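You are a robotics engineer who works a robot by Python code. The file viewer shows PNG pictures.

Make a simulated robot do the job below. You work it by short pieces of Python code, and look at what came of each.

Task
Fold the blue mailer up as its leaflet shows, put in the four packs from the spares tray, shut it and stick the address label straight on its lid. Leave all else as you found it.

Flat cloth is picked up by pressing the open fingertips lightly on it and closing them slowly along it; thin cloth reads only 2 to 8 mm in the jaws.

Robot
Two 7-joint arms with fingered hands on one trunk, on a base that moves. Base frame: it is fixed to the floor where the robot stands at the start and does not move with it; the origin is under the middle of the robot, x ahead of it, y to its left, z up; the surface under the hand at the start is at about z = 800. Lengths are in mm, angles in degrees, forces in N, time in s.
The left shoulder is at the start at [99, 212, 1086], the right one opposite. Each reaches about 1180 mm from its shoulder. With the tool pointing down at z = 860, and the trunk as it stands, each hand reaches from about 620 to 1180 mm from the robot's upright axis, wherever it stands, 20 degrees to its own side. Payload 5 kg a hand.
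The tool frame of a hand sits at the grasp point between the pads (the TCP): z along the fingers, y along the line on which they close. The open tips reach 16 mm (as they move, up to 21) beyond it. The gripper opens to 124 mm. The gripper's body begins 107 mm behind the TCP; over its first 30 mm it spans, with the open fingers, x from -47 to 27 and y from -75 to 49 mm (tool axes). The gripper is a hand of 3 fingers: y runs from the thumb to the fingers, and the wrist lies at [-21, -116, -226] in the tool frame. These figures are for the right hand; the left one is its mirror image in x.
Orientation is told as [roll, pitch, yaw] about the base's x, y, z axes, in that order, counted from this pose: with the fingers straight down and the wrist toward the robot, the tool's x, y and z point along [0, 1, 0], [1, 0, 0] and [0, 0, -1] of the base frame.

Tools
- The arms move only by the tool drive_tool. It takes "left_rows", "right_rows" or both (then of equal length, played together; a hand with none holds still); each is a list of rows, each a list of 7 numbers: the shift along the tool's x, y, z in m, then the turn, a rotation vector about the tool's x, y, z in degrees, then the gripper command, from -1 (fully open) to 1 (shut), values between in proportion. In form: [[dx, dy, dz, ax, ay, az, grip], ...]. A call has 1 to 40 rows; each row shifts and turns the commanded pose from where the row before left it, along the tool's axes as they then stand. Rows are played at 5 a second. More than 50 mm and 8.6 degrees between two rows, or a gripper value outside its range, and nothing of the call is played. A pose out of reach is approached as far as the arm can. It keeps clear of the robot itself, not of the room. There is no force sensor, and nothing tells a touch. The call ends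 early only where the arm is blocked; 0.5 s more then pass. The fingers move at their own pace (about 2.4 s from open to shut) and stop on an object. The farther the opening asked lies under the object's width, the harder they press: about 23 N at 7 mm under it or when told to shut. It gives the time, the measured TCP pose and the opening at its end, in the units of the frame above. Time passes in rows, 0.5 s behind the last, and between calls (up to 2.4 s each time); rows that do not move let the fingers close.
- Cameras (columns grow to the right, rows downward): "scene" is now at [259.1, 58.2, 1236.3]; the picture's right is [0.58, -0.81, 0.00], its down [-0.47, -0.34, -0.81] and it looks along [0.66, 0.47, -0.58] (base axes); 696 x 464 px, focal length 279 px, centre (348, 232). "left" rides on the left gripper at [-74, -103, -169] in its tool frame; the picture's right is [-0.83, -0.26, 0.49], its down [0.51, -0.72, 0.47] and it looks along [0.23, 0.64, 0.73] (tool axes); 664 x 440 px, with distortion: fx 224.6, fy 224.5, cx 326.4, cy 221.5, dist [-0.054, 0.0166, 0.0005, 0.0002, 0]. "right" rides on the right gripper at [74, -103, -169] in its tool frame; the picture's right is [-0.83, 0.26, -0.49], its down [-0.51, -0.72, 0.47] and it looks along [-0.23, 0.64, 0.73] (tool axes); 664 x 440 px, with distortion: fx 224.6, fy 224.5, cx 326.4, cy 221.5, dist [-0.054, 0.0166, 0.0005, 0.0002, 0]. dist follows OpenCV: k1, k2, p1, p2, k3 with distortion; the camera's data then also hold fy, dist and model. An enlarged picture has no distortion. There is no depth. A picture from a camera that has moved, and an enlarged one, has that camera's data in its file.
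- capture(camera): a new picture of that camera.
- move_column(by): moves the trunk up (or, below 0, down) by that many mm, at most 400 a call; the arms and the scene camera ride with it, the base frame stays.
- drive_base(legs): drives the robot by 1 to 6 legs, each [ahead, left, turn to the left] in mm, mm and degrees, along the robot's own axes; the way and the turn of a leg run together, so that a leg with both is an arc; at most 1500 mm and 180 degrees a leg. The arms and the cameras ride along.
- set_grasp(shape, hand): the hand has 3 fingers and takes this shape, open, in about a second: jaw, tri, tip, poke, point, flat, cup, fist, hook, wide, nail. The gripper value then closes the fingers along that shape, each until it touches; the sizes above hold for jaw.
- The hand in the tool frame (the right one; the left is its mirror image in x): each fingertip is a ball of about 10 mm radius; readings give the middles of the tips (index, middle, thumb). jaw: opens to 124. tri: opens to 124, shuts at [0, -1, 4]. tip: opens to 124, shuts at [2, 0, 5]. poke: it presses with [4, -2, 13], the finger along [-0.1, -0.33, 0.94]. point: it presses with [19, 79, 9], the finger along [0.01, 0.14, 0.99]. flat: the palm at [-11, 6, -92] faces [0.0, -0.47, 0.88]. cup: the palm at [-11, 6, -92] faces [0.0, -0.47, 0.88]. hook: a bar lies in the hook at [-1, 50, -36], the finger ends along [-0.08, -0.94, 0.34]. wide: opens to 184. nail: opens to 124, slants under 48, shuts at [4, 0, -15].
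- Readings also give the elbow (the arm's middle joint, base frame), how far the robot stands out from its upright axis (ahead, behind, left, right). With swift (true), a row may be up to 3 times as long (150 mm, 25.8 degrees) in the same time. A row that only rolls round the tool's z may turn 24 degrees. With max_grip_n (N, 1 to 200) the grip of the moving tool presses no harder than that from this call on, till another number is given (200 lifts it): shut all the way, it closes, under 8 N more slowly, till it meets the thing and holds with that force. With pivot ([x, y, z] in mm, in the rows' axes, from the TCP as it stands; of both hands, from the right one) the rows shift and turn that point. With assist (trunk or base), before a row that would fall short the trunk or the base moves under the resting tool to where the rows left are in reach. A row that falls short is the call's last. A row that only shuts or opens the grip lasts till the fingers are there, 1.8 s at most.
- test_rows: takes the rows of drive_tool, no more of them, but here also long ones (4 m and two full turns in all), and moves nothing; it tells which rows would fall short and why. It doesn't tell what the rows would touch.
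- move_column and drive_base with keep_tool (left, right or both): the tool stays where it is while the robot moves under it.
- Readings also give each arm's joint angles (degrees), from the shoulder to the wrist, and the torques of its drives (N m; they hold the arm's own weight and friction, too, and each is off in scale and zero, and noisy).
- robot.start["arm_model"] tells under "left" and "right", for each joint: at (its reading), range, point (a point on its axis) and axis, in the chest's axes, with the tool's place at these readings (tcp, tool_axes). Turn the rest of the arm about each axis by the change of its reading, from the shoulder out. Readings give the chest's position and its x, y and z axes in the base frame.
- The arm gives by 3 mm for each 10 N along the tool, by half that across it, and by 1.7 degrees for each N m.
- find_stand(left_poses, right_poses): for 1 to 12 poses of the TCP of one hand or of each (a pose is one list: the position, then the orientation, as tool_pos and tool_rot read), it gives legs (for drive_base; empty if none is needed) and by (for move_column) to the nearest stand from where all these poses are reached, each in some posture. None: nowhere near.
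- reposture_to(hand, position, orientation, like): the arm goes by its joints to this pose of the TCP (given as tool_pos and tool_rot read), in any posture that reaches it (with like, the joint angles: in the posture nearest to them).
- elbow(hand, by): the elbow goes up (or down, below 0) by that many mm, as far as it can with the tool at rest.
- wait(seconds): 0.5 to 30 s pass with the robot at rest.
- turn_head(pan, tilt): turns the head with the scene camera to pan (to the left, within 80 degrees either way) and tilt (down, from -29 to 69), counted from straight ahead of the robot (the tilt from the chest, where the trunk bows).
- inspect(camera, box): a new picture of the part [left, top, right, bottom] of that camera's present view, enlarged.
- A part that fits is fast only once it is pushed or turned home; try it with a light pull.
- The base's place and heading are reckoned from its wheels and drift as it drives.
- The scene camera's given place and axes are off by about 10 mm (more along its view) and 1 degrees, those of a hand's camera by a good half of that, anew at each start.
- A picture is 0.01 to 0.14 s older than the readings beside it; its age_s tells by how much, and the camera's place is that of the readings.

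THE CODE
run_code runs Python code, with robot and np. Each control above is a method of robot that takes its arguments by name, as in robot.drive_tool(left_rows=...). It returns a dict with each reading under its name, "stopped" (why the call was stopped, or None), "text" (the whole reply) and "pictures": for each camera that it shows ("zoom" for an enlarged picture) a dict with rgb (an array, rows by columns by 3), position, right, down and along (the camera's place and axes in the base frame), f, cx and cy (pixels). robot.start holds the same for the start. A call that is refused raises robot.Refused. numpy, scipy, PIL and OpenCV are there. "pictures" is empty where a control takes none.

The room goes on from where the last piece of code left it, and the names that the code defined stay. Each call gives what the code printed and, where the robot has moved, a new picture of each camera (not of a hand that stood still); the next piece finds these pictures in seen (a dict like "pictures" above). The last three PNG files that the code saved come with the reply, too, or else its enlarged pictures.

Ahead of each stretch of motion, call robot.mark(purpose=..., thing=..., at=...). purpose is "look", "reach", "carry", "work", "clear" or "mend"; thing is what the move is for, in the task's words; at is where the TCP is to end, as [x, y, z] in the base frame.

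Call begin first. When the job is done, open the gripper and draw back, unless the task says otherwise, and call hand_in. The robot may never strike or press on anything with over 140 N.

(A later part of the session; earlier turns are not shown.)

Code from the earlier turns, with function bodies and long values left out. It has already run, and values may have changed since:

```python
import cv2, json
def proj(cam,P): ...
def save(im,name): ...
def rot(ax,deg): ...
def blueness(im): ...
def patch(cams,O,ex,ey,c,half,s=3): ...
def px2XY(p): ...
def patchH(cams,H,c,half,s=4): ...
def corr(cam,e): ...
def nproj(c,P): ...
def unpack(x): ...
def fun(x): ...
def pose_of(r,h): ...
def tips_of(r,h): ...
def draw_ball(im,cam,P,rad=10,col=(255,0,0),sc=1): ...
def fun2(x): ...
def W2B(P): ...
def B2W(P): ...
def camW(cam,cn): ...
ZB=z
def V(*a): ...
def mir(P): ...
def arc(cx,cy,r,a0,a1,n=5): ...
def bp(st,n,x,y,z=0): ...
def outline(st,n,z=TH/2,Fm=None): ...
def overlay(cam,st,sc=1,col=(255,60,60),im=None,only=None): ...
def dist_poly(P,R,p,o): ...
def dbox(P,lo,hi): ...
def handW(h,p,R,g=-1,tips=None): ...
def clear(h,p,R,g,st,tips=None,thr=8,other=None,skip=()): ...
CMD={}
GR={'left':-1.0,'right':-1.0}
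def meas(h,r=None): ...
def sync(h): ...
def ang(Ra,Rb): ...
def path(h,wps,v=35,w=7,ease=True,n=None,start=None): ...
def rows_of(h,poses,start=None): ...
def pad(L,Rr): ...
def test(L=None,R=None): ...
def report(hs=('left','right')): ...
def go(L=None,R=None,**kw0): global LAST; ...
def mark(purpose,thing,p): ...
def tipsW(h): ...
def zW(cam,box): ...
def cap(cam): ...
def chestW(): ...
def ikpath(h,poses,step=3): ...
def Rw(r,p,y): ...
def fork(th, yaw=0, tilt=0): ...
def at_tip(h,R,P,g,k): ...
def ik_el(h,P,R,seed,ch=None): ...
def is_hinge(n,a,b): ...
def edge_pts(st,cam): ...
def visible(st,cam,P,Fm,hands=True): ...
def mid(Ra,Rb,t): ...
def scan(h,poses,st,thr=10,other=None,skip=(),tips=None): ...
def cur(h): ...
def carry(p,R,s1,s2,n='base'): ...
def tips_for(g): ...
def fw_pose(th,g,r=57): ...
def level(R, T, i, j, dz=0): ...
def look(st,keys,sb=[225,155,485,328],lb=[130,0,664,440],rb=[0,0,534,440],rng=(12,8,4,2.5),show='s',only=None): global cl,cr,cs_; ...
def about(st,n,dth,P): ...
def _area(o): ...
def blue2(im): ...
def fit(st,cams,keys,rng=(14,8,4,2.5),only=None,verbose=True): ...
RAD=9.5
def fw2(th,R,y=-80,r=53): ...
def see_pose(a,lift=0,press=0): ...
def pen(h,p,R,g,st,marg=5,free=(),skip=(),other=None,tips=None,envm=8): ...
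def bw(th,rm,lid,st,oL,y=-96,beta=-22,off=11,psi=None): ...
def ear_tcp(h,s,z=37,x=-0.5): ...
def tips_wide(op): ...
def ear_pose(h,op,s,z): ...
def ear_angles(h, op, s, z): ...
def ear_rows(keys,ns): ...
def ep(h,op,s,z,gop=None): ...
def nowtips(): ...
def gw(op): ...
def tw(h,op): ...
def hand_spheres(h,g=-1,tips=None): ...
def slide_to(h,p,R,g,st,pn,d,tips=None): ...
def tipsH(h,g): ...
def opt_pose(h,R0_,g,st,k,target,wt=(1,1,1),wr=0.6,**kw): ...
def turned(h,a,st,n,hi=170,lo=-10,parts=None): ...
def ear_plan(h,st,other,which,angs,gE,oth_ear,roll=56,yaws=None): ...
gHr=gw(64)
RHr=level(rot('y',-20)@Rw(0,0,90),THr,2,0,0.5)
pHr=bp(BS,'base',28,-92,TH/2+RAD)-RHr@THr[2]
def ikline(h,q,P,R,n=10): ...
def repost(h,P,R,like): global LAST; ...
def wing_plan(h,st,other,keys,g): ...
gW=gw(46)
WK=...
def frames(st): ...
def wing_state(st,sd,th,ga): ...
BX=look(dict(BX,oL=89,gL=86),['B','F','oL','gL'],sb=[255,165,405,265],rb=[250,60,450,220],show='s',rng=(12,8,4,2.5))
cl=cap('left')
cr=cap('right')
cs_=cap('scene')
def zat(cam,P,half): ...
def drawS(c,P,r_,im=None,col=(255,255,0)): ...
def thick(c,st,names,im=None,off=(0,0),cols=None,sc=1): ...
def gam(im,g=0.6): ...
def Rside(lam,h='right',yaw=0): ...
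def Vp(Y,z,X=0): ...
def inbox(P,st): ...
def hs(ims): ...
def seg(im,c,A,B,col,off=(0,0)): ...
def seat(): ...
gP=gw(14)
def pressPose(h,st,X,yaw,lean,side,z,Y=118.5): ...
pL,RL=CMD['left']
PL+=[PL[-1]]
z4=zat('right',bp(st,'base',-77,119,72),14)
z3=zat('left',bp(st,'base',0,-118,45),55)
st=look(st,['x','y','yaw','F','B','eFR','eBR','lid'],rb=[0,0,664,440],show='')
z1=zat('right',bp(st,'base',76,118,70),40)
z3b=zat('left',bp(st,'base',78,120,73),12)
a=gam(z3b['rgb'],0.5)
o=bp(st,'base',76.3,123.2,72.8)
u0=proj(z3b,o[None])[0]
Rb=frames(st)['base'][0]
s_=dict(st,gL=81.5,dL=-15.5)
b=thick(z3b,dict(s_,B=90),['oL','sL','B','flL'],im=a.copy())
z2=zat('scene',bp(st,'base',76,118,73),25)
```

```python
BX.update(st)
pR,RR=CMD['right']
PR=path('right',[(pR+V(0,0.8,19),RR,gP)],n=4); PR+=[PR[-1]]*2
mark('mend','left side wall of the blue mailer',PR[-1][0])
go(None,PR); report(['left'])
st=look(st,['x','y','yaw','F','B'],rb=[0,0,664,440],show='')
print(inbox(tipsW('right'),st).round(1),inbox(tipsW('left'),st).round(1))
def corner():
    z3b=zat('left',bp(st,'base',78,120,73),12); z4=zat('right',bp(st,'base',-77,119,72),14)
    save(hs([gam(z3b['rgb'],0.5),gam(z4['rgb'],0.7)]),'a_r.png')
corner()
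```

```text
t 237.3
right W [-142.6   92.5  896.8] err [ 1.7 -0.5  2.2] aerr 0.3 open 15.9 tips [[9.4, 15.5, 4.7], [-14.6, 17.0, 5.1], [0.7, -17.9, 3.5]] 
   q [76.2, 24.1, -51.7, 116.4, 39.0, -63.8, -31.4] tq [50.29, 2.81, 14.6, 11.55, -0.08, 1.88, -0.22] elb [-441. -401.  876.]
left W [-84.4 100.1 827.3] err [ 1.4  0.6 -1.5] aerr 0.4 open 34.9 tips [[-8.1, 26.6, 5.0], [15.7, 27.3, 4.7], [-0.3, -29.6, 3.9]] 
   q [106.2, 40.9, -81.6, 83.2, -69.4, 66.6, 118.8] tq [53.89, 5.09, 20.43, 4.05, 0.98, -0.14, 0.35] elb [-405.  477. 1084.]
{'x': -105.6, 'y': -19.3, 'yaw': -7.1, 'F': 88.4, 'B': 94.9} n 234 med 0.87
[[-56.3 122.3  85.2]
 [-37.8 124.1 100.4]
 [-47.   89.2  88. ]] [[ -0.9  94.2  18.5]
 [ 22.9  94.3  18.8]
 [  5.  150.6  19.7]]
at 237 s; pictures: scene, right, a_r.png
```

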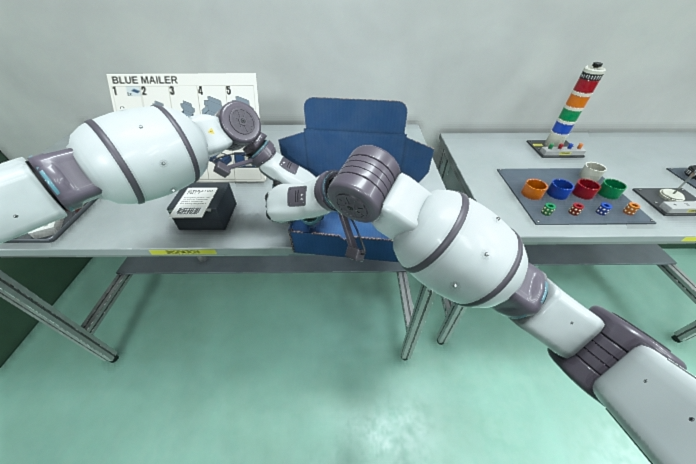

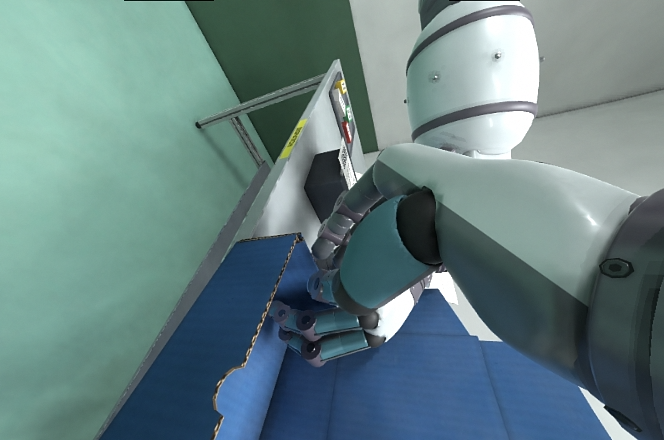

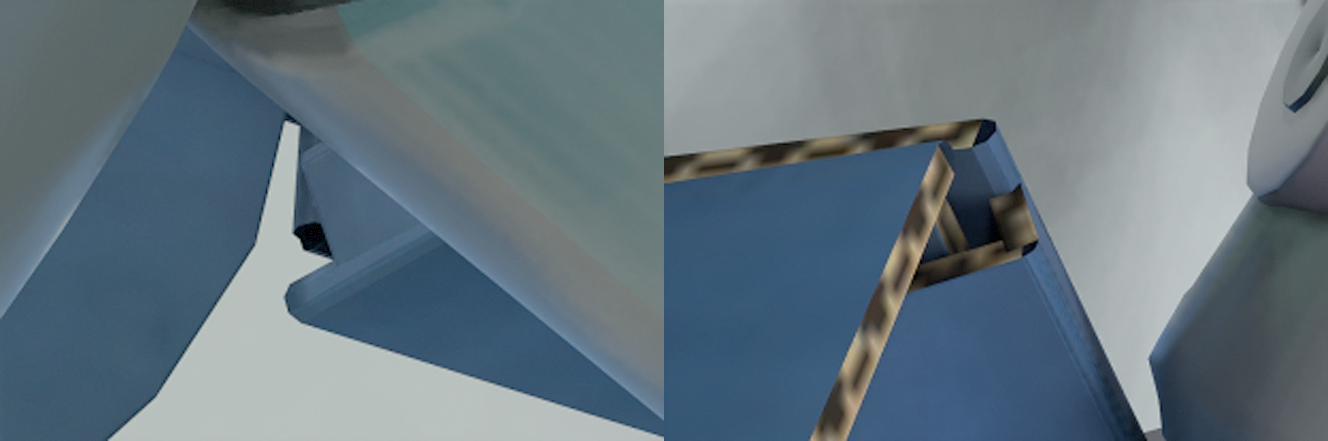

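```python
st.update(B=88.8,F=87.3,gL=84,dL=-24)
st=fit(st,[cl,cs_,cr],['x','y','yaw','lid','oL'],rng=(6,4,2.5)); BX.update(st)
z4=zat('right',bp(st,'base',-77,119,72),14)
save(thick(z4,st,['oL','sL','iL','F'],im=gam(z4['rgb'],0.7)),'a_s.png')
pR,RR=CMD['right']; pL,RL=CMD['left']; Rb=frames(st)['base'][0]
t0=tipsW('right')[0]; print(inbox(t0,st))
e=meas('right')[0]-pR
d1=bp(st,'base',-56,118.3,86)-t0; d2=bp(st,'base',-56,118.3,72.5)-t0
PR=path('right',[(pR+d1+V(0,0,1),RR,gP),(pR+d2+V(0,0,1),RR,gP)],n=6); PR+=[PR[-1]]
PL=path('left',[(pL+Rb@V(0,-5,0),RL,GR['left'])],n=3,ease=False)
mark('work','left side wall of the blue mailer',PR[-1][0])
go(PL,PR)
st=look(st,['x','y','yaw'],rb=[0,0,664,440],show='')
print(inbox(tipsW('right'),st).round(1),inbox(tipsW('left'),st).round(1))
corner()
```

```text
{'x': -105.9, 'y': -19.0, 'yaw': -7.4, 'lid': -2.3, 'oL': 91.8} n 264 med 0.87
[-56.61 121.74  85.16]
t 239.7
left W [-85.1  95.2 831.3] err [1.3 0.7 2.5] aerr 0.3 open 34.9 tips [[-8.1, 26.6, 5.0], [16.5, 27.8, 4.7], [-0.3, -29.6, 3.9]] 
   q [106.2, 40.7, -81.6, 83.6, -69.6, 66.4, 119.4] tq [55.1, 4.04, 20.4, 3.57, 1.12, -0.09, 0.24] elb [-405.  478. 1086.]
right W [-145.    88.5  892.8] err [-0.9 -0.9  9.9] aerr 1.0 open 15.1 tips [[7.7, 17.9, 5.3], [-14.6, 17.0, 5.1], [0.7, -17.9, 3.5]] 
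   q [75.2, 24.8, -51.4, 116.6, 38.8, -62.3, -31.8] tq [34.42, 5.26, 6.89, 3.41, 0.72, -3.35, -0.1] elb [-447. -406.  874.]
{'x': -106.2, 'y': -19.6, 'yaw': -7.5} n 288 med 0.89
[[-57.  120.6  82.3]
 [-40.  119.8  96.7]
 [-48.9  85.   83.8]] [[ -1.   89.7  22.5]
 [ 23.6  89.5  22.9]
 [  4.4 146.1  23.7]]
at 240 s; pictures: scene, right, left, a_s.png, a_r.png
```

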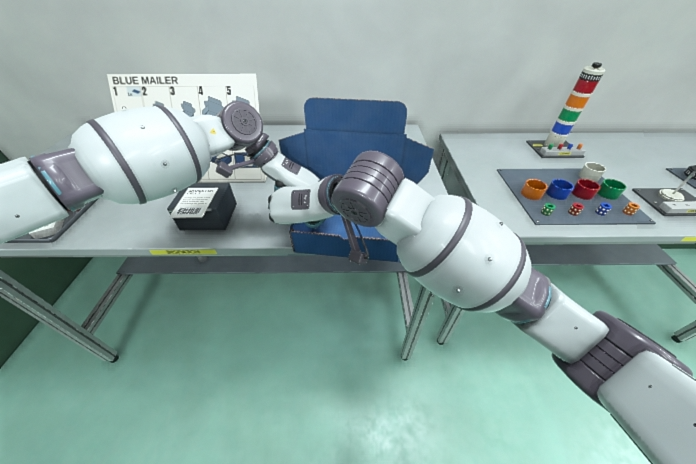

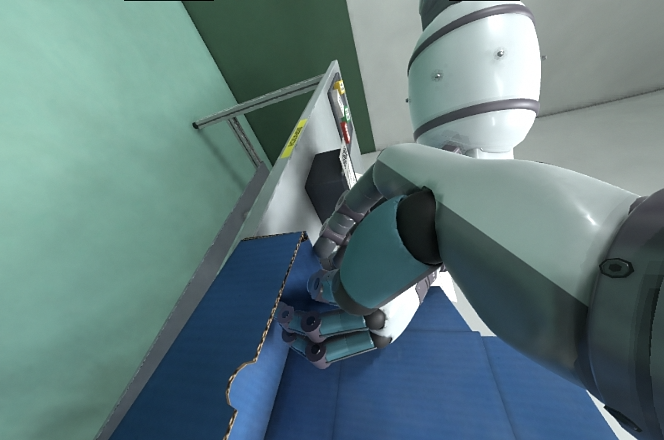

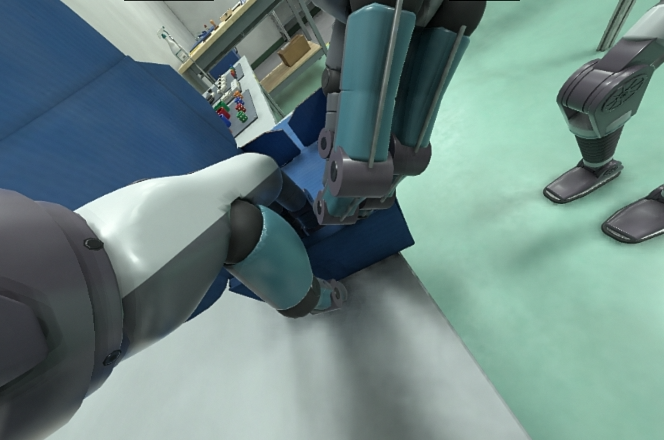

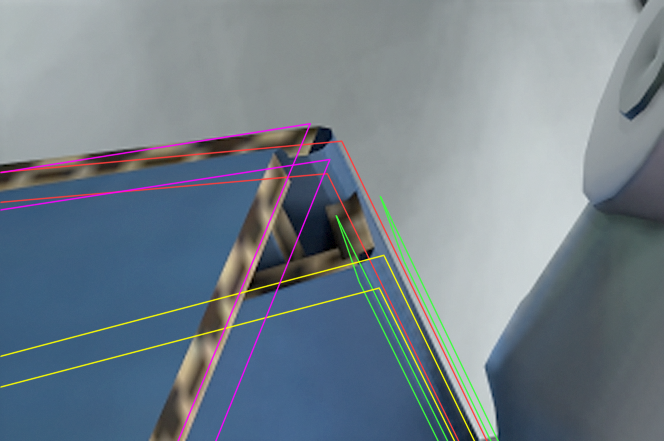

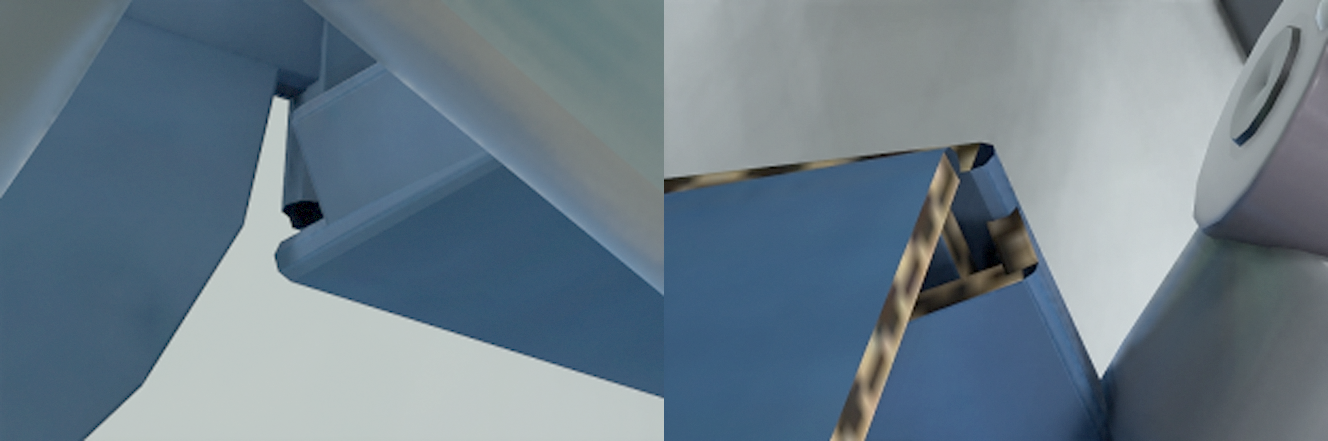

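```python
t0=tipsW('right')[0]
z4=zat('right',t0+V(0,0,-6),26); a=gam(z4['rgb'],0.6)
s_=dict(st,gL=81,dL=-18)
b=thick(z4,s_,['oL','sL','iL'],im=a.copy()); b=drawS(z4,t0[None],np.array([9.5]),b)
z3=zat('left',t0+V(0,0,-6),34); c=gam(z3['rgb'],0.55); d=drawS(z3,t0[None],np.array([9.5]),thick(z3,s_,['oL','sL','iL'],im=c.copy()))
save(np.vstack([hs([a,b])[:,:1320],hs([c,d])[:,:1320]]),'a_r.png')
```

```text
at 240 s; pictures: a_r.png
```

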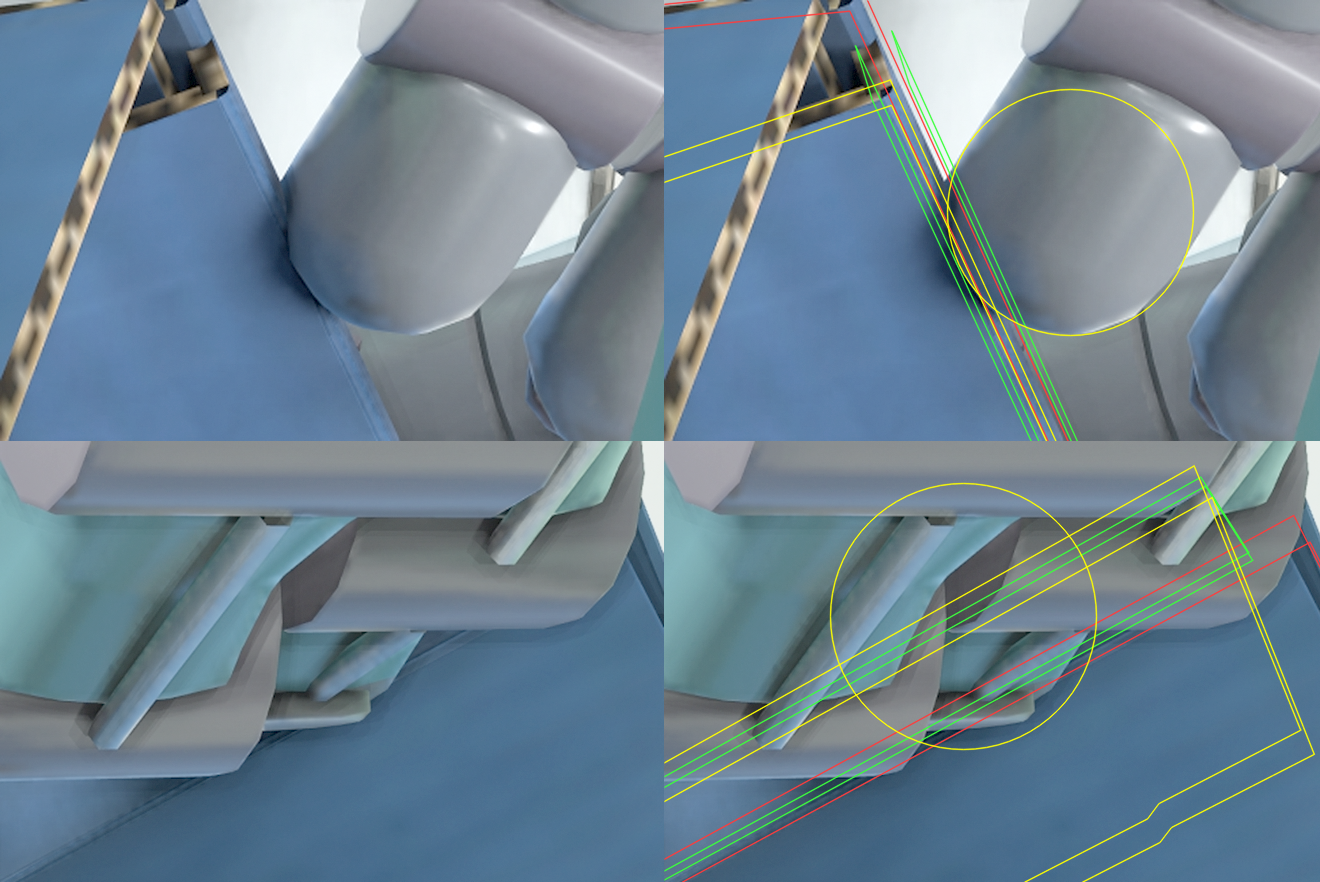

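```python
BX.update(st)
pR,RR=CMD['right']; Rb=frames(st)['base'][0]
PR=path('right',[(pR+Rb@V(0,-0.5,11),RR,gP),(pR+Rb@V(0,-4,15),RR,gP),(pR+Rb@V(0.5,-7.5,11),RR,gP),(pR+Rb@V(0.5,-7.5,-1.5),RR,gP)],n=8); PR+=[PR[-1]]
mark('work','left side wall of the blue mailer',PR[-1][0])
go(None,PR); report(['left'])
st=look(st,['x','y','yaw','oL'],rb=[0,0,664,440],show='')
print(inbox(tipsW('right'),st).round(1),inbox(tipsW('left'),st).round(1))
corner()
t0=tipsW('right')[0]; z4=zat('right',t0+V(0,0,-6),26); save(gam(z4['rgb'],0.6),'a_s.png')
```

```text
t 241.9
right W [-146.5   83.6  895. ] err [-1.9  1.7 13.6] aerr 1.4 open 15.5 tips [[8.9, 15.9, 4.9], [-14.6, 17.0, 5.1], [0.7, -17.9, 3.5]] 
   q [74.9, 25.6, -51.0, 117.1, 39.5, -61.6, -32.1] tq [27.87, 7.74, 3.12, -0.42, 0.76, -4.77, -0.04] elb [-453. -416.  873.]
left W [-85.6  95.  831.3] err [0.8 0.5 2.5] aerr 0.3 open 34.9 tips [[-8.1, 26.6, 5.0], [16.0, 26.9, 4.8], [-0.3, -29.6, 3.9]] 
   q [106.1, 40.7, -81.6, 83.5, -69.6, 66.4, 119.4] tq [55.56, 3.72, 20.16, 3.97, 1.07, -0.13, 0.4] elb [-405.  478. 1086.]
{'x': -105.3, 'y': -21.5, 'yaw': -6.8, 'oL': 90.7} n 292 med 0.84
[[-58.6 116.1  83.9]
 [-40.7 117.   99.1]
 [-49.9  82.4  85.9]] [[ -1.6  91.2  22.5]
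 [ 22.5  91.6  22.8]
 [  4.6 147.6  23.7]]
at 242 s; pictures: scene, right, a_r.png, a_s.png
```

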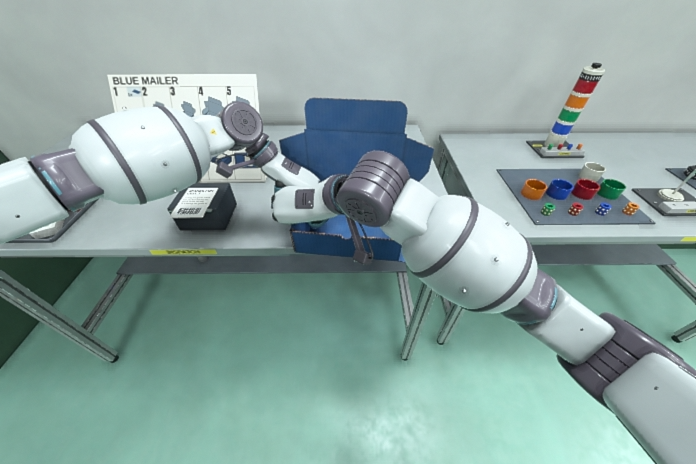

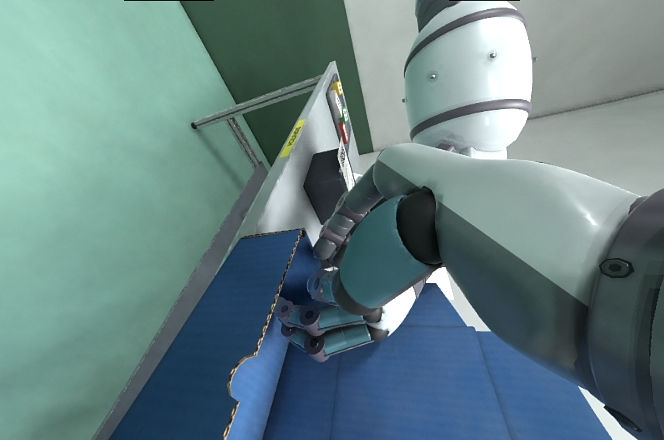

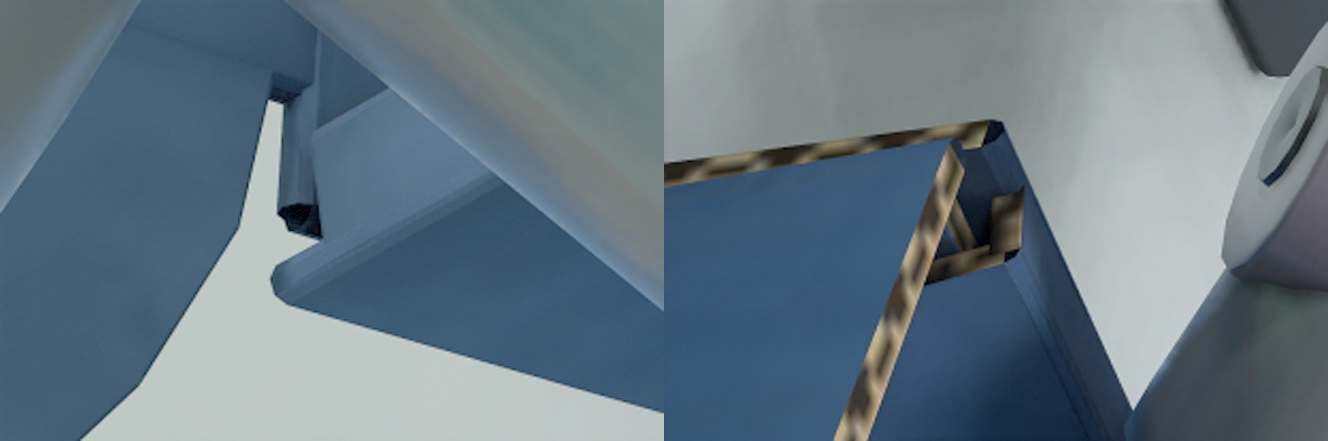

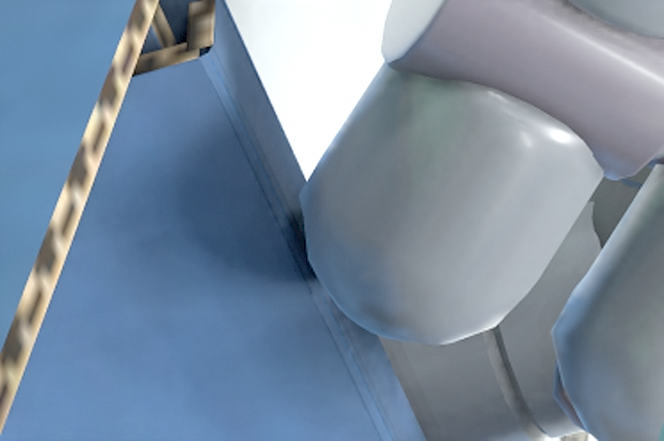

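```python
BX.update(st)
pL,RL=CMD['left']; Rb=frames(st)['base'][0]
PL=path('left',[(pL+Rb@V(0,18,-4),RL,GR['left'])],n=6); PL+=[PL[-1]]
mark('work','left side wall of the blue mailer',PL[-1][0])
go(PL,None,max_grip_n=200); report(['right'])
st=look(st,['x','y','yaw','oL'],rb=[0,0,664,440],show='')
print(inbox(tipsW('right'),st).round(1),inbox(tipsW('left'),st).round(1))
corner()
z2=zat('scene',bp(st,'base',-50,110,40),30); save(gam(z2['rgb']),'a_s.png')
```

```text
t 244.0
left W [-82.9 110.8 827.2] err [ 1.4 -1.6  2.4] aerr 0.2 open 35.4 tips [[-9.3, 29.6, 5.2], [16.3, 27.6, 4.8], [-0.3, -29.6, 3.9]] 
   q [105.7, 41.7, -81.1, 82.8, -68.9, 67.1, 117.2] tq [52.99, 7.68, 19.02, 2.2, 0.25, 0.31, 0.42] elb [-408.  482. 1082.]
right W [-146.4   83.7  895.3] err [-1.8  1.8 13.9] aerr 1.6 open 15.6 tips [[8.4, 17.0, 5.0], [-14.6, 17.0, 5.1], [0.7, -17.9, 3.5]] 
   q [74.9, 25.6, -50.9, 117.1, 39.4, -61.5, -32.1] tq [28.57, 7.46, 1.67, -1.36, 0.47, -5.31, -0.14] elb [-453. -416.  872.]
{'x': -91.9, 'y': -15.1, 'yaw': -0.6, 'oL': 91.2} n 286 med 0.92
[[-58.5 116.3  84.6]
 [-41.  114.2  99.5]
 [-53.9  80.9  86.1]] [[ -4.1  97.3  18.3]
 [ 21.6  97.1  18.8]
 [  9.8 155.5  19.5]]
at 244 s; pictures: scene, left, a_r.png, a_s.png
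```

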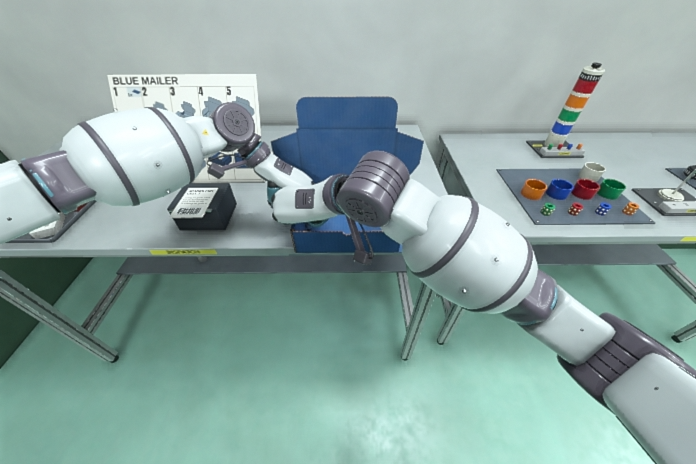

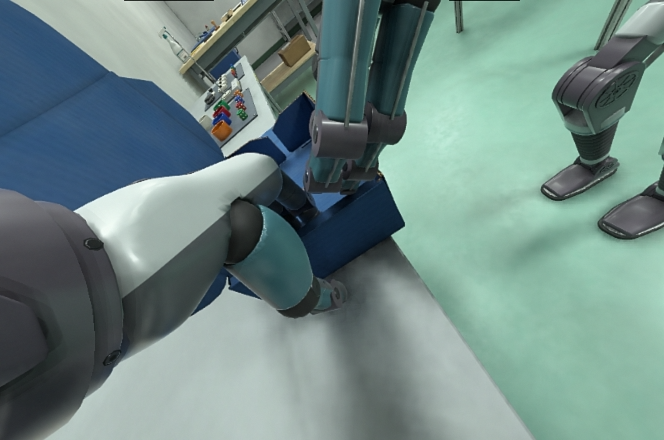

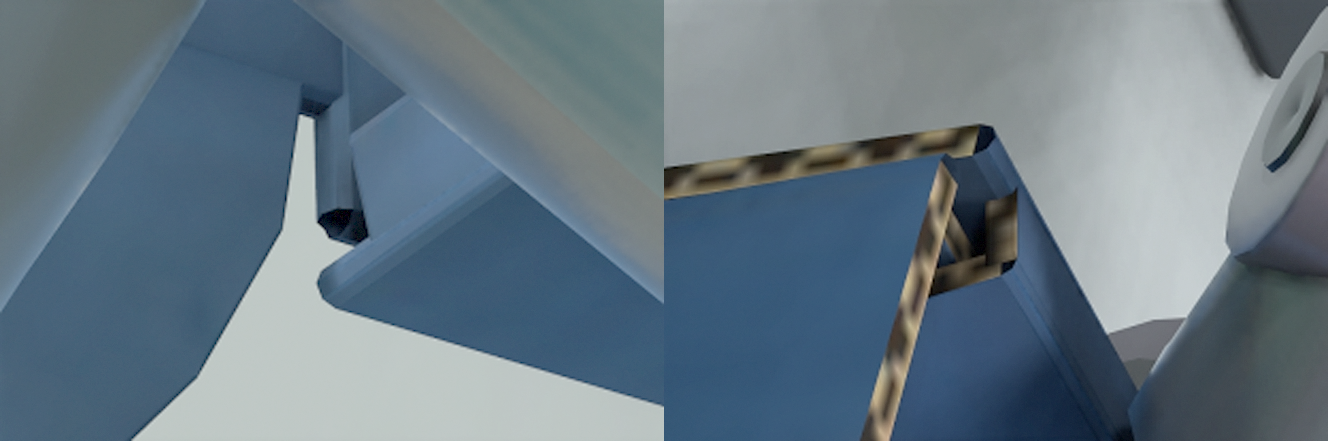

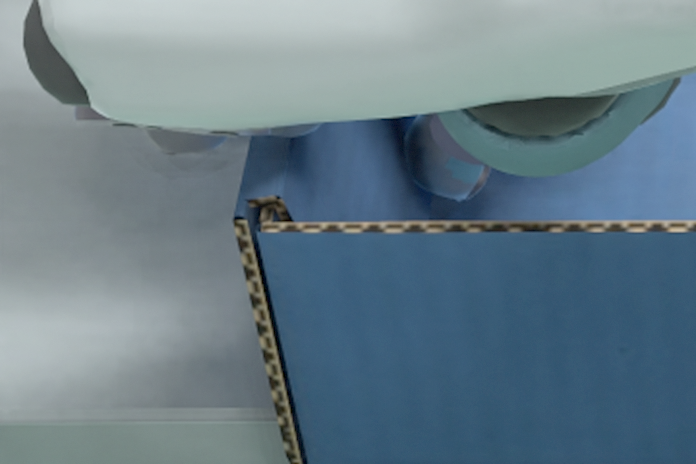

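```python
BX.update(st)
pL,RL=CMD['left']; Rb=frames(st)['base'][0]
RL2=rot('z',3)@RL
PL=[(p,R,1.0) for p,R,g in path('left',[(pL+Rb@V(0,-1.5,2),RL2,1.0)],n=3,ease=False)]; PL+=[PL[-1]]*2
PL+=path('left',[(pL+Rb@V(0,2.5,1),RL2,1.0)],n=3,ease=False,start=PL[-1]); PL+=[PL[-1]]*3
mark('work','left side wall of the blue mailer',PL[-1][0])
go(PL,None); report(['right'])
st=look(st,['x','y','yaw','oL'],rb=[0,0,664,440],show='')
print(inbox(tipsW('right'),st).round(1),inbox(tipsW('left'),st).round(1))
corner()
z2=zat('scene',bp(st,'base',-50,110,40),30); save(gam(z2['rgb']),'a_s.png')
```

```text
t 246.3
left W [-84.7 111.7 827.4] err [-0.4 -3.1  1.6] aerr 0.4 open 19.2 tips [[-7.6, 26.4, 4.7], [16.3, 26.6, 4.0], [0.2, -6.3, 2.2]] 
   q [105.4, 42.6, -81.1, 84.1, -69.7, 65.0, 120.1] tq [53.63, 8.21, 20.76, 1.86, 0.25, 0.22, 0.29] elb [-417.  491. 1081.]
right W [-146.   84.  895.] err [-1.4  2.1 13.6] aerr 1.6 open 16.9 tips [[7.8, 16.8, 4.4], [-14.6, 17.0, 5.1], [0.7, -17.9, 3.5]] 
   q [74.9, 25.6, -50.9, 117.1, 39.4, -61.5, -32.1] tq [27.31, 6.54, 3.03, 1.7, 0.5, -5.3, -0.08] elb [-453. -416.  872.]
{'x': -90.0, 'y': -14.6, 'yaw': 0.4, 'oL': 90.5} n 290 med 0.83
[[-57.9 116.9  85.1]
 [-40.5 114.7  99.2]
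 [-54.   81.7  85.8]] [[ -2.7 100.3  19.1]
 [ 21.1  98.9  20. ]
 [  6.7 132.5  21.4]]
at 247 s; pictures: scene, left, a_r.png, a_s.png
```

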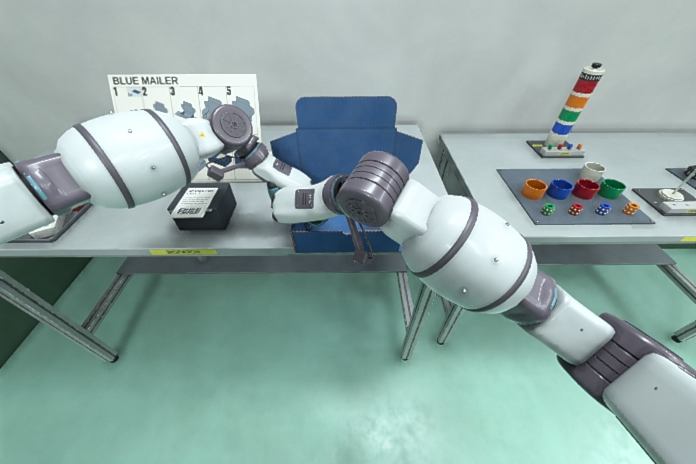

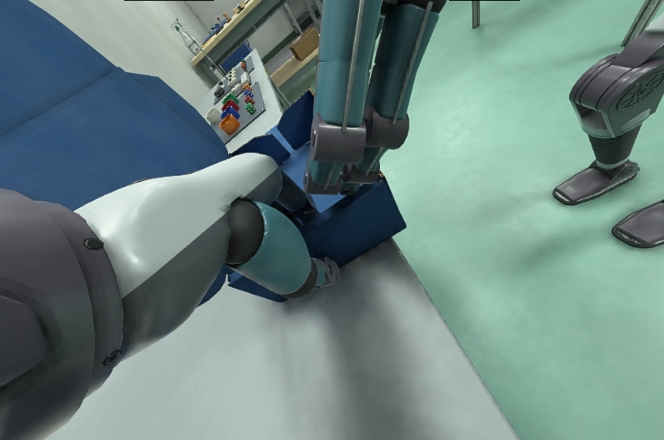

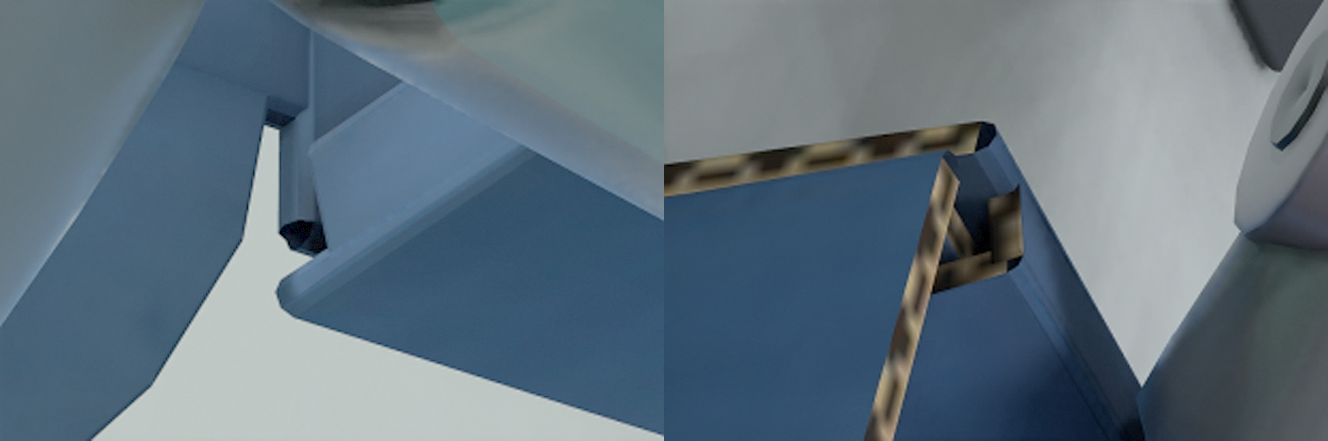

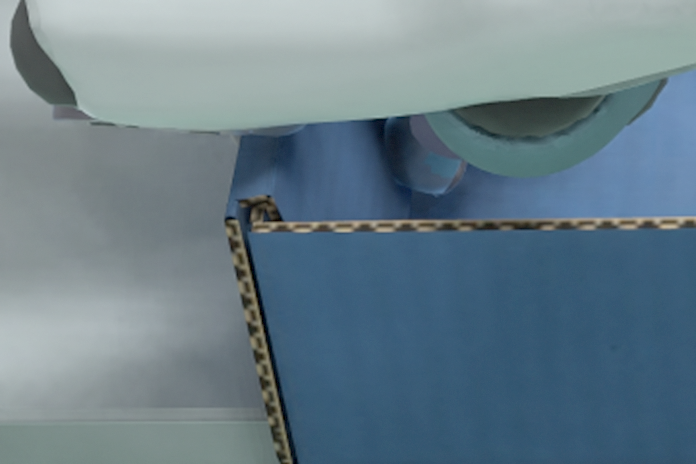

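```python
BX.update(st)
pR,RR=CMD['right']
PR=path('right',[(pR+V(0,0.5,7),RR,gP)],n=4,ease=False); PR+=[PR[-1]]*3
mark('work','left side wall of the blue mailer',PR[-1][0])
go(None,PR); report(['left'])
st=look(st,['x','y','yaw','oL'],rb=[0,0,664,440],show='')
print(inbox(tipsW('right'),st).round(1),inbox(tipsW('left'),st).round(1))
corner()
z2=zat('scene',bp(st,'base',-50,110,40),30); save(gam(z2['rgb']),'a_s.png')
```

```text
t 248.5
right W [-145.3   82.7  895.5] err [-0.7  0.3  7.1] aerr 0.7 open 16.2 tips [[9.1, 16.2, 4.9], [-14.6, 17.0, 5.1], [0.7, -17.9, 3.5]] 
   q [75.3, 25.5, -51.0, 117.1, 39.6, -62.3, -32.0] tq [38.75, 4.6, 7.35, 5.92, 0.18, -1.96, 0.07] elb [-447. -413.  872.]
left W [-82.9 113.5 825. ] err [ 1.3 -1.4 -0.8] aerr 0.3 open 16.0 tips [[-9.7, 22.3, 4.0], [15.8, 22.2, 3.0], [-0.6, -1.4, 1.3]] 
   q [105.5, 42.7, -81.2, 84.1, -69.9, 65.1, 120.3] tq [55.93, 4.79, 21.93, 3.98, 1.15, -0.52, 0.21] elb [-416.  491. 1083.]
{'x': -89.9, 'y': -16.0, 'yaw': 0.6, 'oL': 91.0} n 302 med 0.86
[[-57.6 116.7  84.1]
 [-39.5 115.1  99.4]
 [-53.1  81.9  86.6]] [[ -2.5 107.6  17.3]
 [ 23.  106.4  18.4]
 [  7.8 130.8  20. ]]
at 248 s; pictures: scene, left, a_r.png, a_s.png
```

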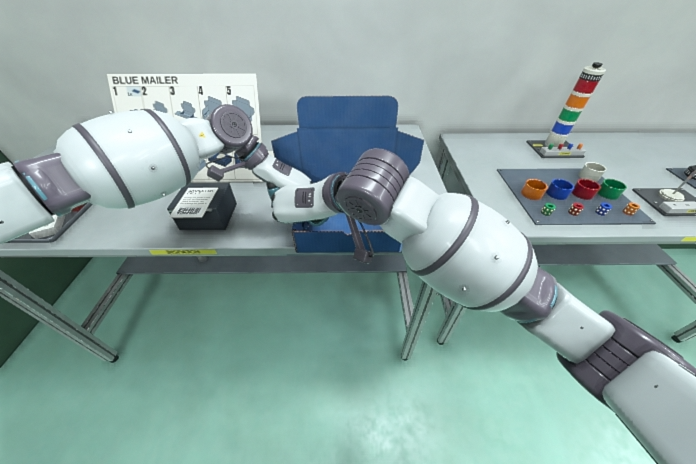

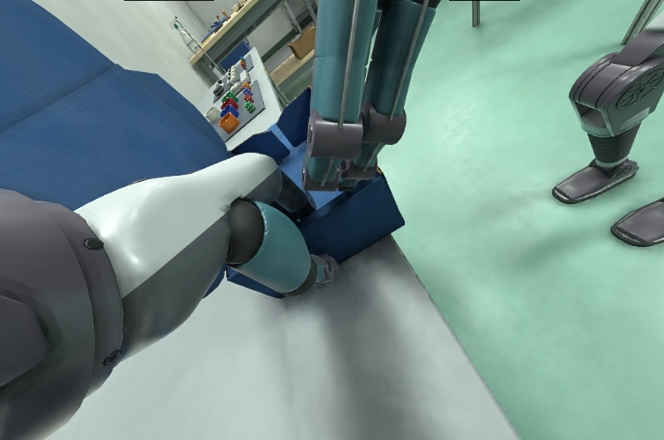

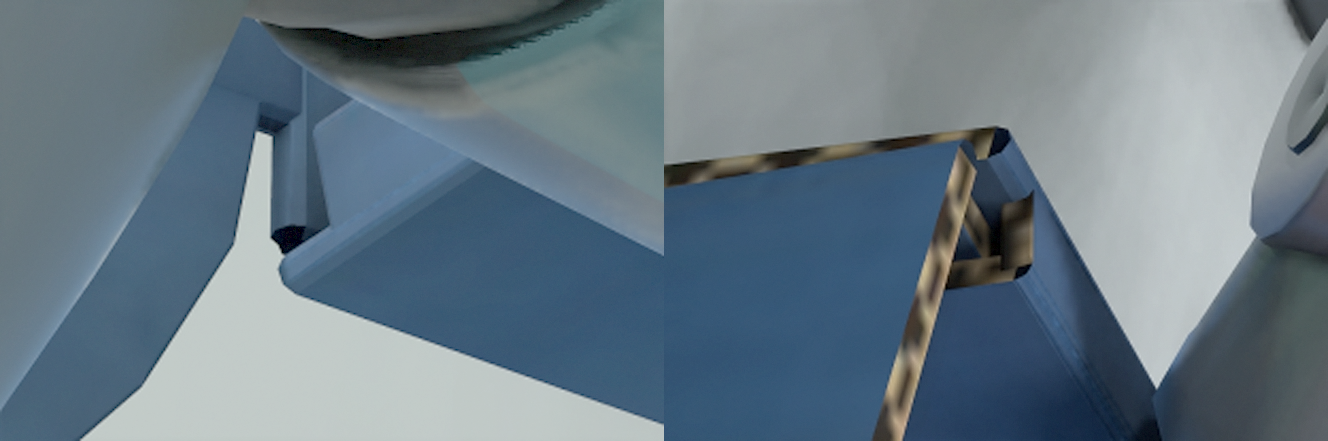

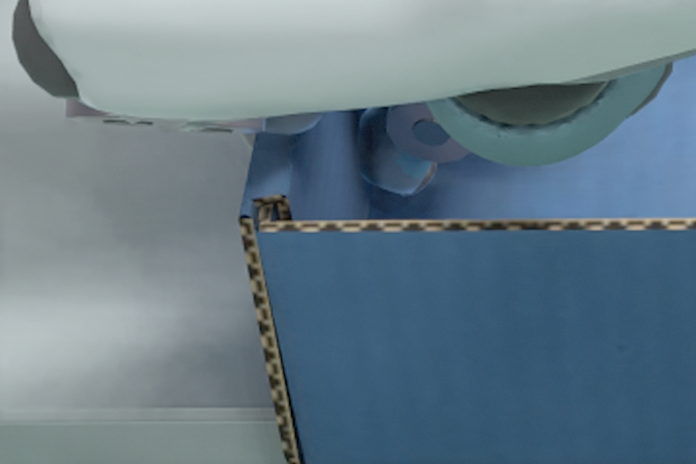

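```python
BX.update(st)
pR,RR=CMD['right']; pL,RL=CMD['left']
PR=path('right',[(pR+V(0,-0.5,-8),RR,gP)],n=3,ease=False); PR+=[PR[-1]]*3
PL=[(pL,RL,1.0)]*3+[(pL,RL,gw(36))]*3
mark('work','left side wall of the blue mailer',PR[-1][0])
go(PL,PR)
st=look(st,['x','y','yaw','oL'],rb=[0,0,664,440],show='')
print(inbox(tipsW('right'),st).round(1),inbox(tipsW('left'),st).round(1))
corner()
z2=zat('scene',bp(st,'base',-50,110,40),30); save(gam(z2['rgb']),'a_s.png')
```

```text
t 251.7
left W [-83.5 114.  825.8] err [ 0.7 -0.8  0. ] aerr 0.2 open 39.4 tips [[-7.9, 28.0, 3.4], [15.5, 27.8, 3.7], [0.4, -29.3, 3.2]] 
   q [105.5, 42.6, -81.2, 84.1, -69.9, 65.1, 120.2] tq [54.07, 4.92, 20.89, 4.32, 1.13, -0.18, 0.36] elb [-416.  491. 1083.]
right W [-145.4   81.3  894.6] err [-0.8 -0.6 14.2] aerr 1.5 open 17.4 tips [[9.1, 17.6, 4.2], [-14.6, 17.0, 5.1], [0.7, -17.9, 3.5]] 
   q [74.9, 25.6, -50.9, 117.1, 39.3, -61.5, -32.1] tq [25.45, 6.21, 1.55, 2.47, 1.57, -5.2, 0.22] elb [-453. -414.  873.]
{'x': -89.8, 'y': -16.3, 'yaw': 0.4, 'oL': 90.9} n 278 med 0.84
[[-58.6 116.8  84.1]
 [-40.1 113.7  98.8]
 [-53.6  80.6  85.5]] [[ -2.  102.7  18.7]
 [ 21.3 101.8  18.6]
 [  9.  159.5  18.8]]
at 252 s; pictures: scene, left, a_r.png, a_s.png
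```

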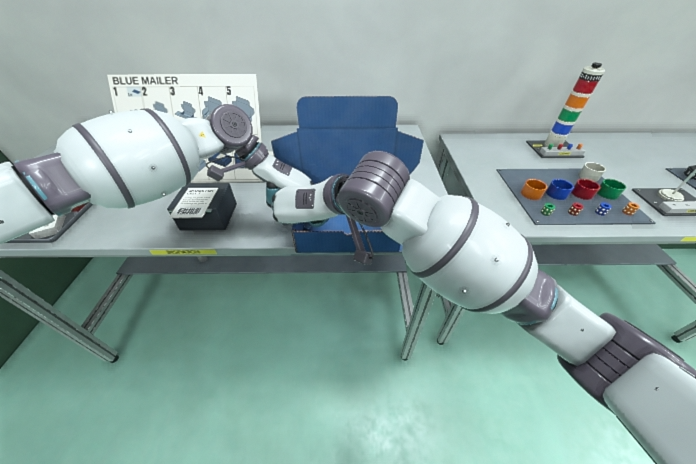

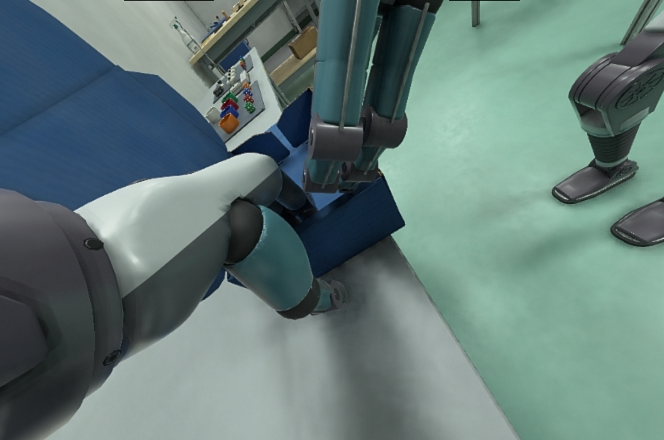

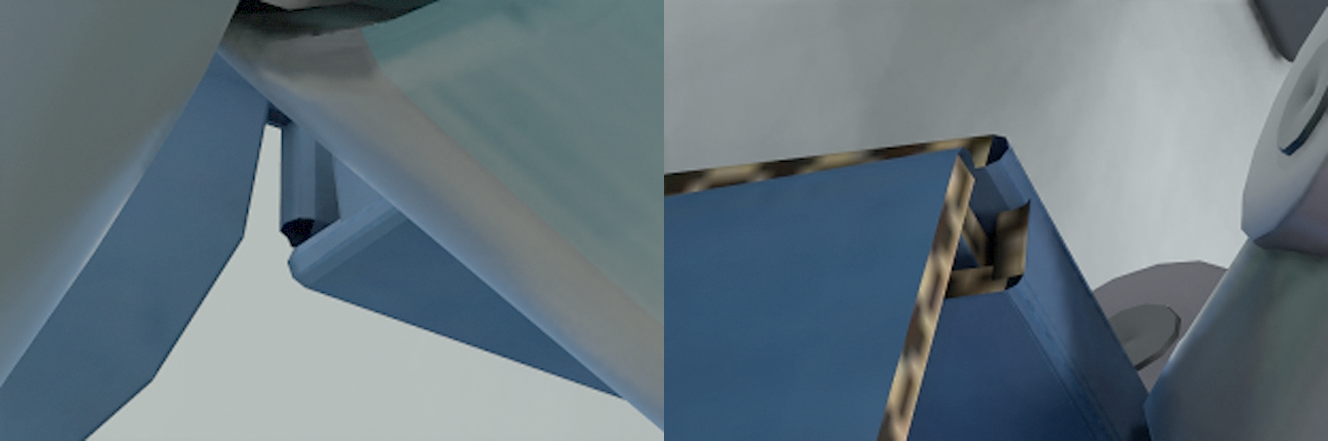

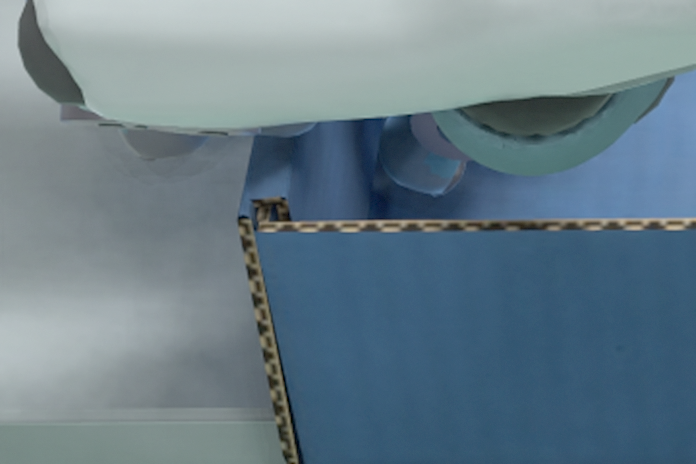

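```python
st.update(gL=90,dL=-5,F=86.8,B=88); BX.update(st)
def setpose(st,dyaw,pivot,shift):
    Rz=rot('z',dyaw); c=V(st['x'],st['y'],0); c2=Rz@(c-pivot)+pivot+shift
    return dict(st,x=c2[0],y=c2[1],yaw=st['yaw']+dyaw)
pL,RL=CMD['left']; piv=V(pL[0],pL[1]-6,0)
stN=setpose(st,-2.5,piv,V(-19,0,0)); print(stN, bp(stN,'base',-76,-260,0))
M=np.diag([1,-1,1.]); Mx=np.diag([-1,1,1.])
def holdL(st,X=24,Y=49,press=5.5):
    R=rot('z',st['yaw'])@M@RHr@Mx; T=tipsH('left',gHr)
    p=bp(st,'base',X,Y,0); p[2]=ZB+RAD-press-(T@R.T)[:,2].min()
    return p,R,gHr
aH=holdL(stN); print(aH[0],pHr,inbox(aH[0]+tipsH('left',gHr)@aH[1].T,stN).round(1),clear('left',*aH,stN,thr=12))
oL_=handW('left',*aH)
print(WK, gW)
WR=wing_plan('right',stN,oL_,WK,gW)
```

```text
{'x': np.float64(-114.25446204289061), 'y': np.float64(-15.93952787219851), 'yaw': -2.1, 'F': 86.8, 'B': 88, 'lid': -2.3, 'eFL': 91, 'eFR': 100.6, 'eBL': 91, 'eBR': 97.4, 'oL': 90.9, 'roll': 0, 'gL': 90, 'dL': -5} [-199.73 -272.98  803.72]
[-88.48  32.15 814.7 ] [-95.3  -69.67 819.7 ] [[17.1  6.7  5.4]
 [40.9  7.  13. ]
 [25.2 90.8  6. ]] ['thbtip-table:-3.6', 'thbtip-base:-6.5', 'thb-sL:10.5', 'thb-iL:10.5']
[(0, 0, 12, 68, -54, 56), (20, 4, 27, 63, -53, 55), (40, 7, 48, 55, -46, 54), (60, 8, 68, 49, -35, 52), (78, 9, 83, 43, -24, 50), (90, 11, 90, 37, -16, 48), (90, 23, 90, 25, -14, 47), (90, 35, 90, 11, -14, 46), (90, 46, 90, 2, -14, 46), (90, 57, 90, 0, -14, 46), (90, 67, 90, 0, -14, 47)] 0.5
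0 0 [ -3.  -1.  -7.   2. -12.  -1.] ['idx-iR:-0.1'] [[-57.0, -259.0, -18.0], [-51.0, -284.0, -18.0], [-67.0, -270.0, -83.0]]
20 4 [-1. -4. -5.  7. -7.  4.] ['idx-iR:1.0'] [[-54.0, -255.0, 39.0], [-40.0, -276.0, 38.0], [-68.0, -271.0, -24.0]]
40 7 [-0. -2. -1.  2. -1.  1.] ['idxtip-iR:1.1'] [[-46.0, -225.0, 88.0], [-27.0, -241.0, 87.0], [-64.0, -258.0, 33.0]]
60 8 [0. 0. 0. 0. 0. 0.] ['idxtip-iR:-0.9'] [[-35.0, -185.0, 117.0], [-12.0, -194.0, 116.0], [-43.0, -229.0, 68.0]]
78 9 [0. 0. 0. 0. 0. 0.] ['idxtip-iR:-0.9'] [[-24.0, -144.0, 129.0], [1.0, -146.0, 128.0], [-21.0, -194.0, 84.0]]
90 11 [-0. -0.  0. -0. -0. -1.] ['midtip-iR:-1.2'] [[-16.0, -114.0, 128.0], [9.0, -114.0, 127.0], [-7.0, -167.0, 89.0]]
90 23 [-0. -0.  0. -0. -1. -0.] ['midtip-iR:-1.2'] [[-14.0, -94.0, 119.0], [11.0, -94.0, 119.0], [-5.0, -155.0, 92.0]]
90 35 [-0. -0.  0. -0. -1. -0.] ['midtip-iR:-1.2'] [[-14.0, -80.0, 104.0], [11.0, -80.0, 104.0], [-5.0, -145.0, 93.0]]
90 46 [ 0.  0.  0. -0. -1.  0.] ['midtip-iR:-1.2'] [[-14.0, -72.0, 87.0], [11.0, -72.0, 86.0], [-5.0, -138.0, 86.0]]
90 57 [-0. -1.  1. -1. -1. -0.] ['thb-oR:2.2', 'thb-sR:2.2', 'midtip-iR:-1.3'] [[-14.0, -73.0, 68.0], [11.0, -73.0, 68.0], [-5.0, -139.0, 70.0]]
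90 67 [ 0.  0.  0.  0. -0.  0.] ['thb-oR:2.5', 'thb-sR:2.5', 'midtip-iR:-1.1'] [[-14.0, -76.0, 51.0], [11.0, -76.0, 50.0], [-5.0, -142.0, 52.0]]
at 252 s; pictures: none, as the robot has not moved
```

```python
pR,RR=CMD['right']; pL,RL=CMD['left']
a0=WR[0][0]; Rb=frames(stN)['base'][0]
pre=a0[0]+V(0,0,-9); f1=pre+Rb@V(-62,0,22); f2=pre+Rb@V(-34,0,0)
wp=[(pR+V(0,0,22),RR,gP),(pR+V(-35,-25,50),mid(RR,a0[1],0.06),gw(22)),(V(-250,-90,900),mid(RR,a0[1],0.5),gW),(f1,mid(RR,a0[1],0.95),gW),(f2+V(-6,0,0),a0[1],gW)]
PR=path('right',wp,v=30,w=7.5); print(len(PR))
RLa=rot('z',2.6)@RL   # square to the wall
pc=pL+V(0,-9.5,3)
PL=[(pL,RL,GR['left'])]*3+[(p,R,1.0) for p,R,g in path('left',[(pc,RLa,1.0)],n=2,ease=False)]; PL+=[PL[-1]]*5
pe=pc+V(-19,0,0); RLe=rot('z',-2.5)@RLa
PL+=path('left',[(pe,RLe,1.0)],n=5,start=PL[-1]); PL+=[(pe,RLe,gw(40))]*2+[(pe+V(0,0,4),RLe,gw(50))]
ok=1
for i,a in enumerate(PR):
    o=handW('left',*PL[min(i,len(PL)-1)])
    c=clear('right',*a,st if i<11 else stN,thr=10,other=o)
    if c: print(i,c)
    if i>2 and clear('right',*a,st if i<11 else stN,thr=5,other=o): ok=0
ikpath('right',PR+[w[0] for w in WR],3); test(PL,PR); print(len(PL),ok)
```

```text
19
0 ['idxtip-eFL:1.4', 'idxtip-oL:-0.3', 'idxtip-sL:-2.1', 'idxtip-iL:-2.1']
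0 [ 76.  25. -51. 117.  40. -63. -32.] e 0.0 m 27 elb [-450. -412.  878.]
3 [ 69.  31. -45. 128.  36. -61. -25.] e 0.0 m 16 elb [-498. -456.  859.]
6 [ 45.  37. -32. 137.  23. -41. -18.] e 0.0 m 7 elb [-656. -508.  805.]
9 [ 22.  36. -16. 136.  19. -16. -14.] e 0.0 m 8 elb [-804. -506.  785.]
12 [ 12.  34.  -8. 129.  22.   4. -11.] e 0.0 m 15 elb [-875. -500.  792.]
15 [  8.  31.  -5. 118.  25.  23.  -8.] e 0.0 m 26 elb [-908. -477.  787.]
18 [ 12.  24.  -6. 107.  26.  34.  -6.] e 0.0 m 37 elb [-891. -425.  754.]
21 [ 43.  69. -36. 112.  22.  20.  40.] e 0.0 m 32 elb [-707. -673.  999.]
24 [ 97.  56. -74.  91. -31.  53.  97.] e 0.0 m 53 elb [-499. -607. 1065.]
27 [118.  47. -93.  96. -65.  55. 131.] e 0.0 m 41 elb [-422. -556. 1159.]
29 [117.  46. -95.  95. -67.  55. 131.] e 0.0 m 41 elb [-418. -550. 1148.]
every row is in reach
left fingertips at the last pose, as now bent (base frame): [[589.0, 211.0, 829.0], [611.0, 216.0, 829.0], [586.0, 269.0, 830.0]]
right fingertips at the last pose, as now bent (base frame): [[559.0, -154.0, 762.0], [568.0, -176.0, 761.0], [555.0, -165.0, 727.0]]
18 1
at 252 s; pictures: scene
```

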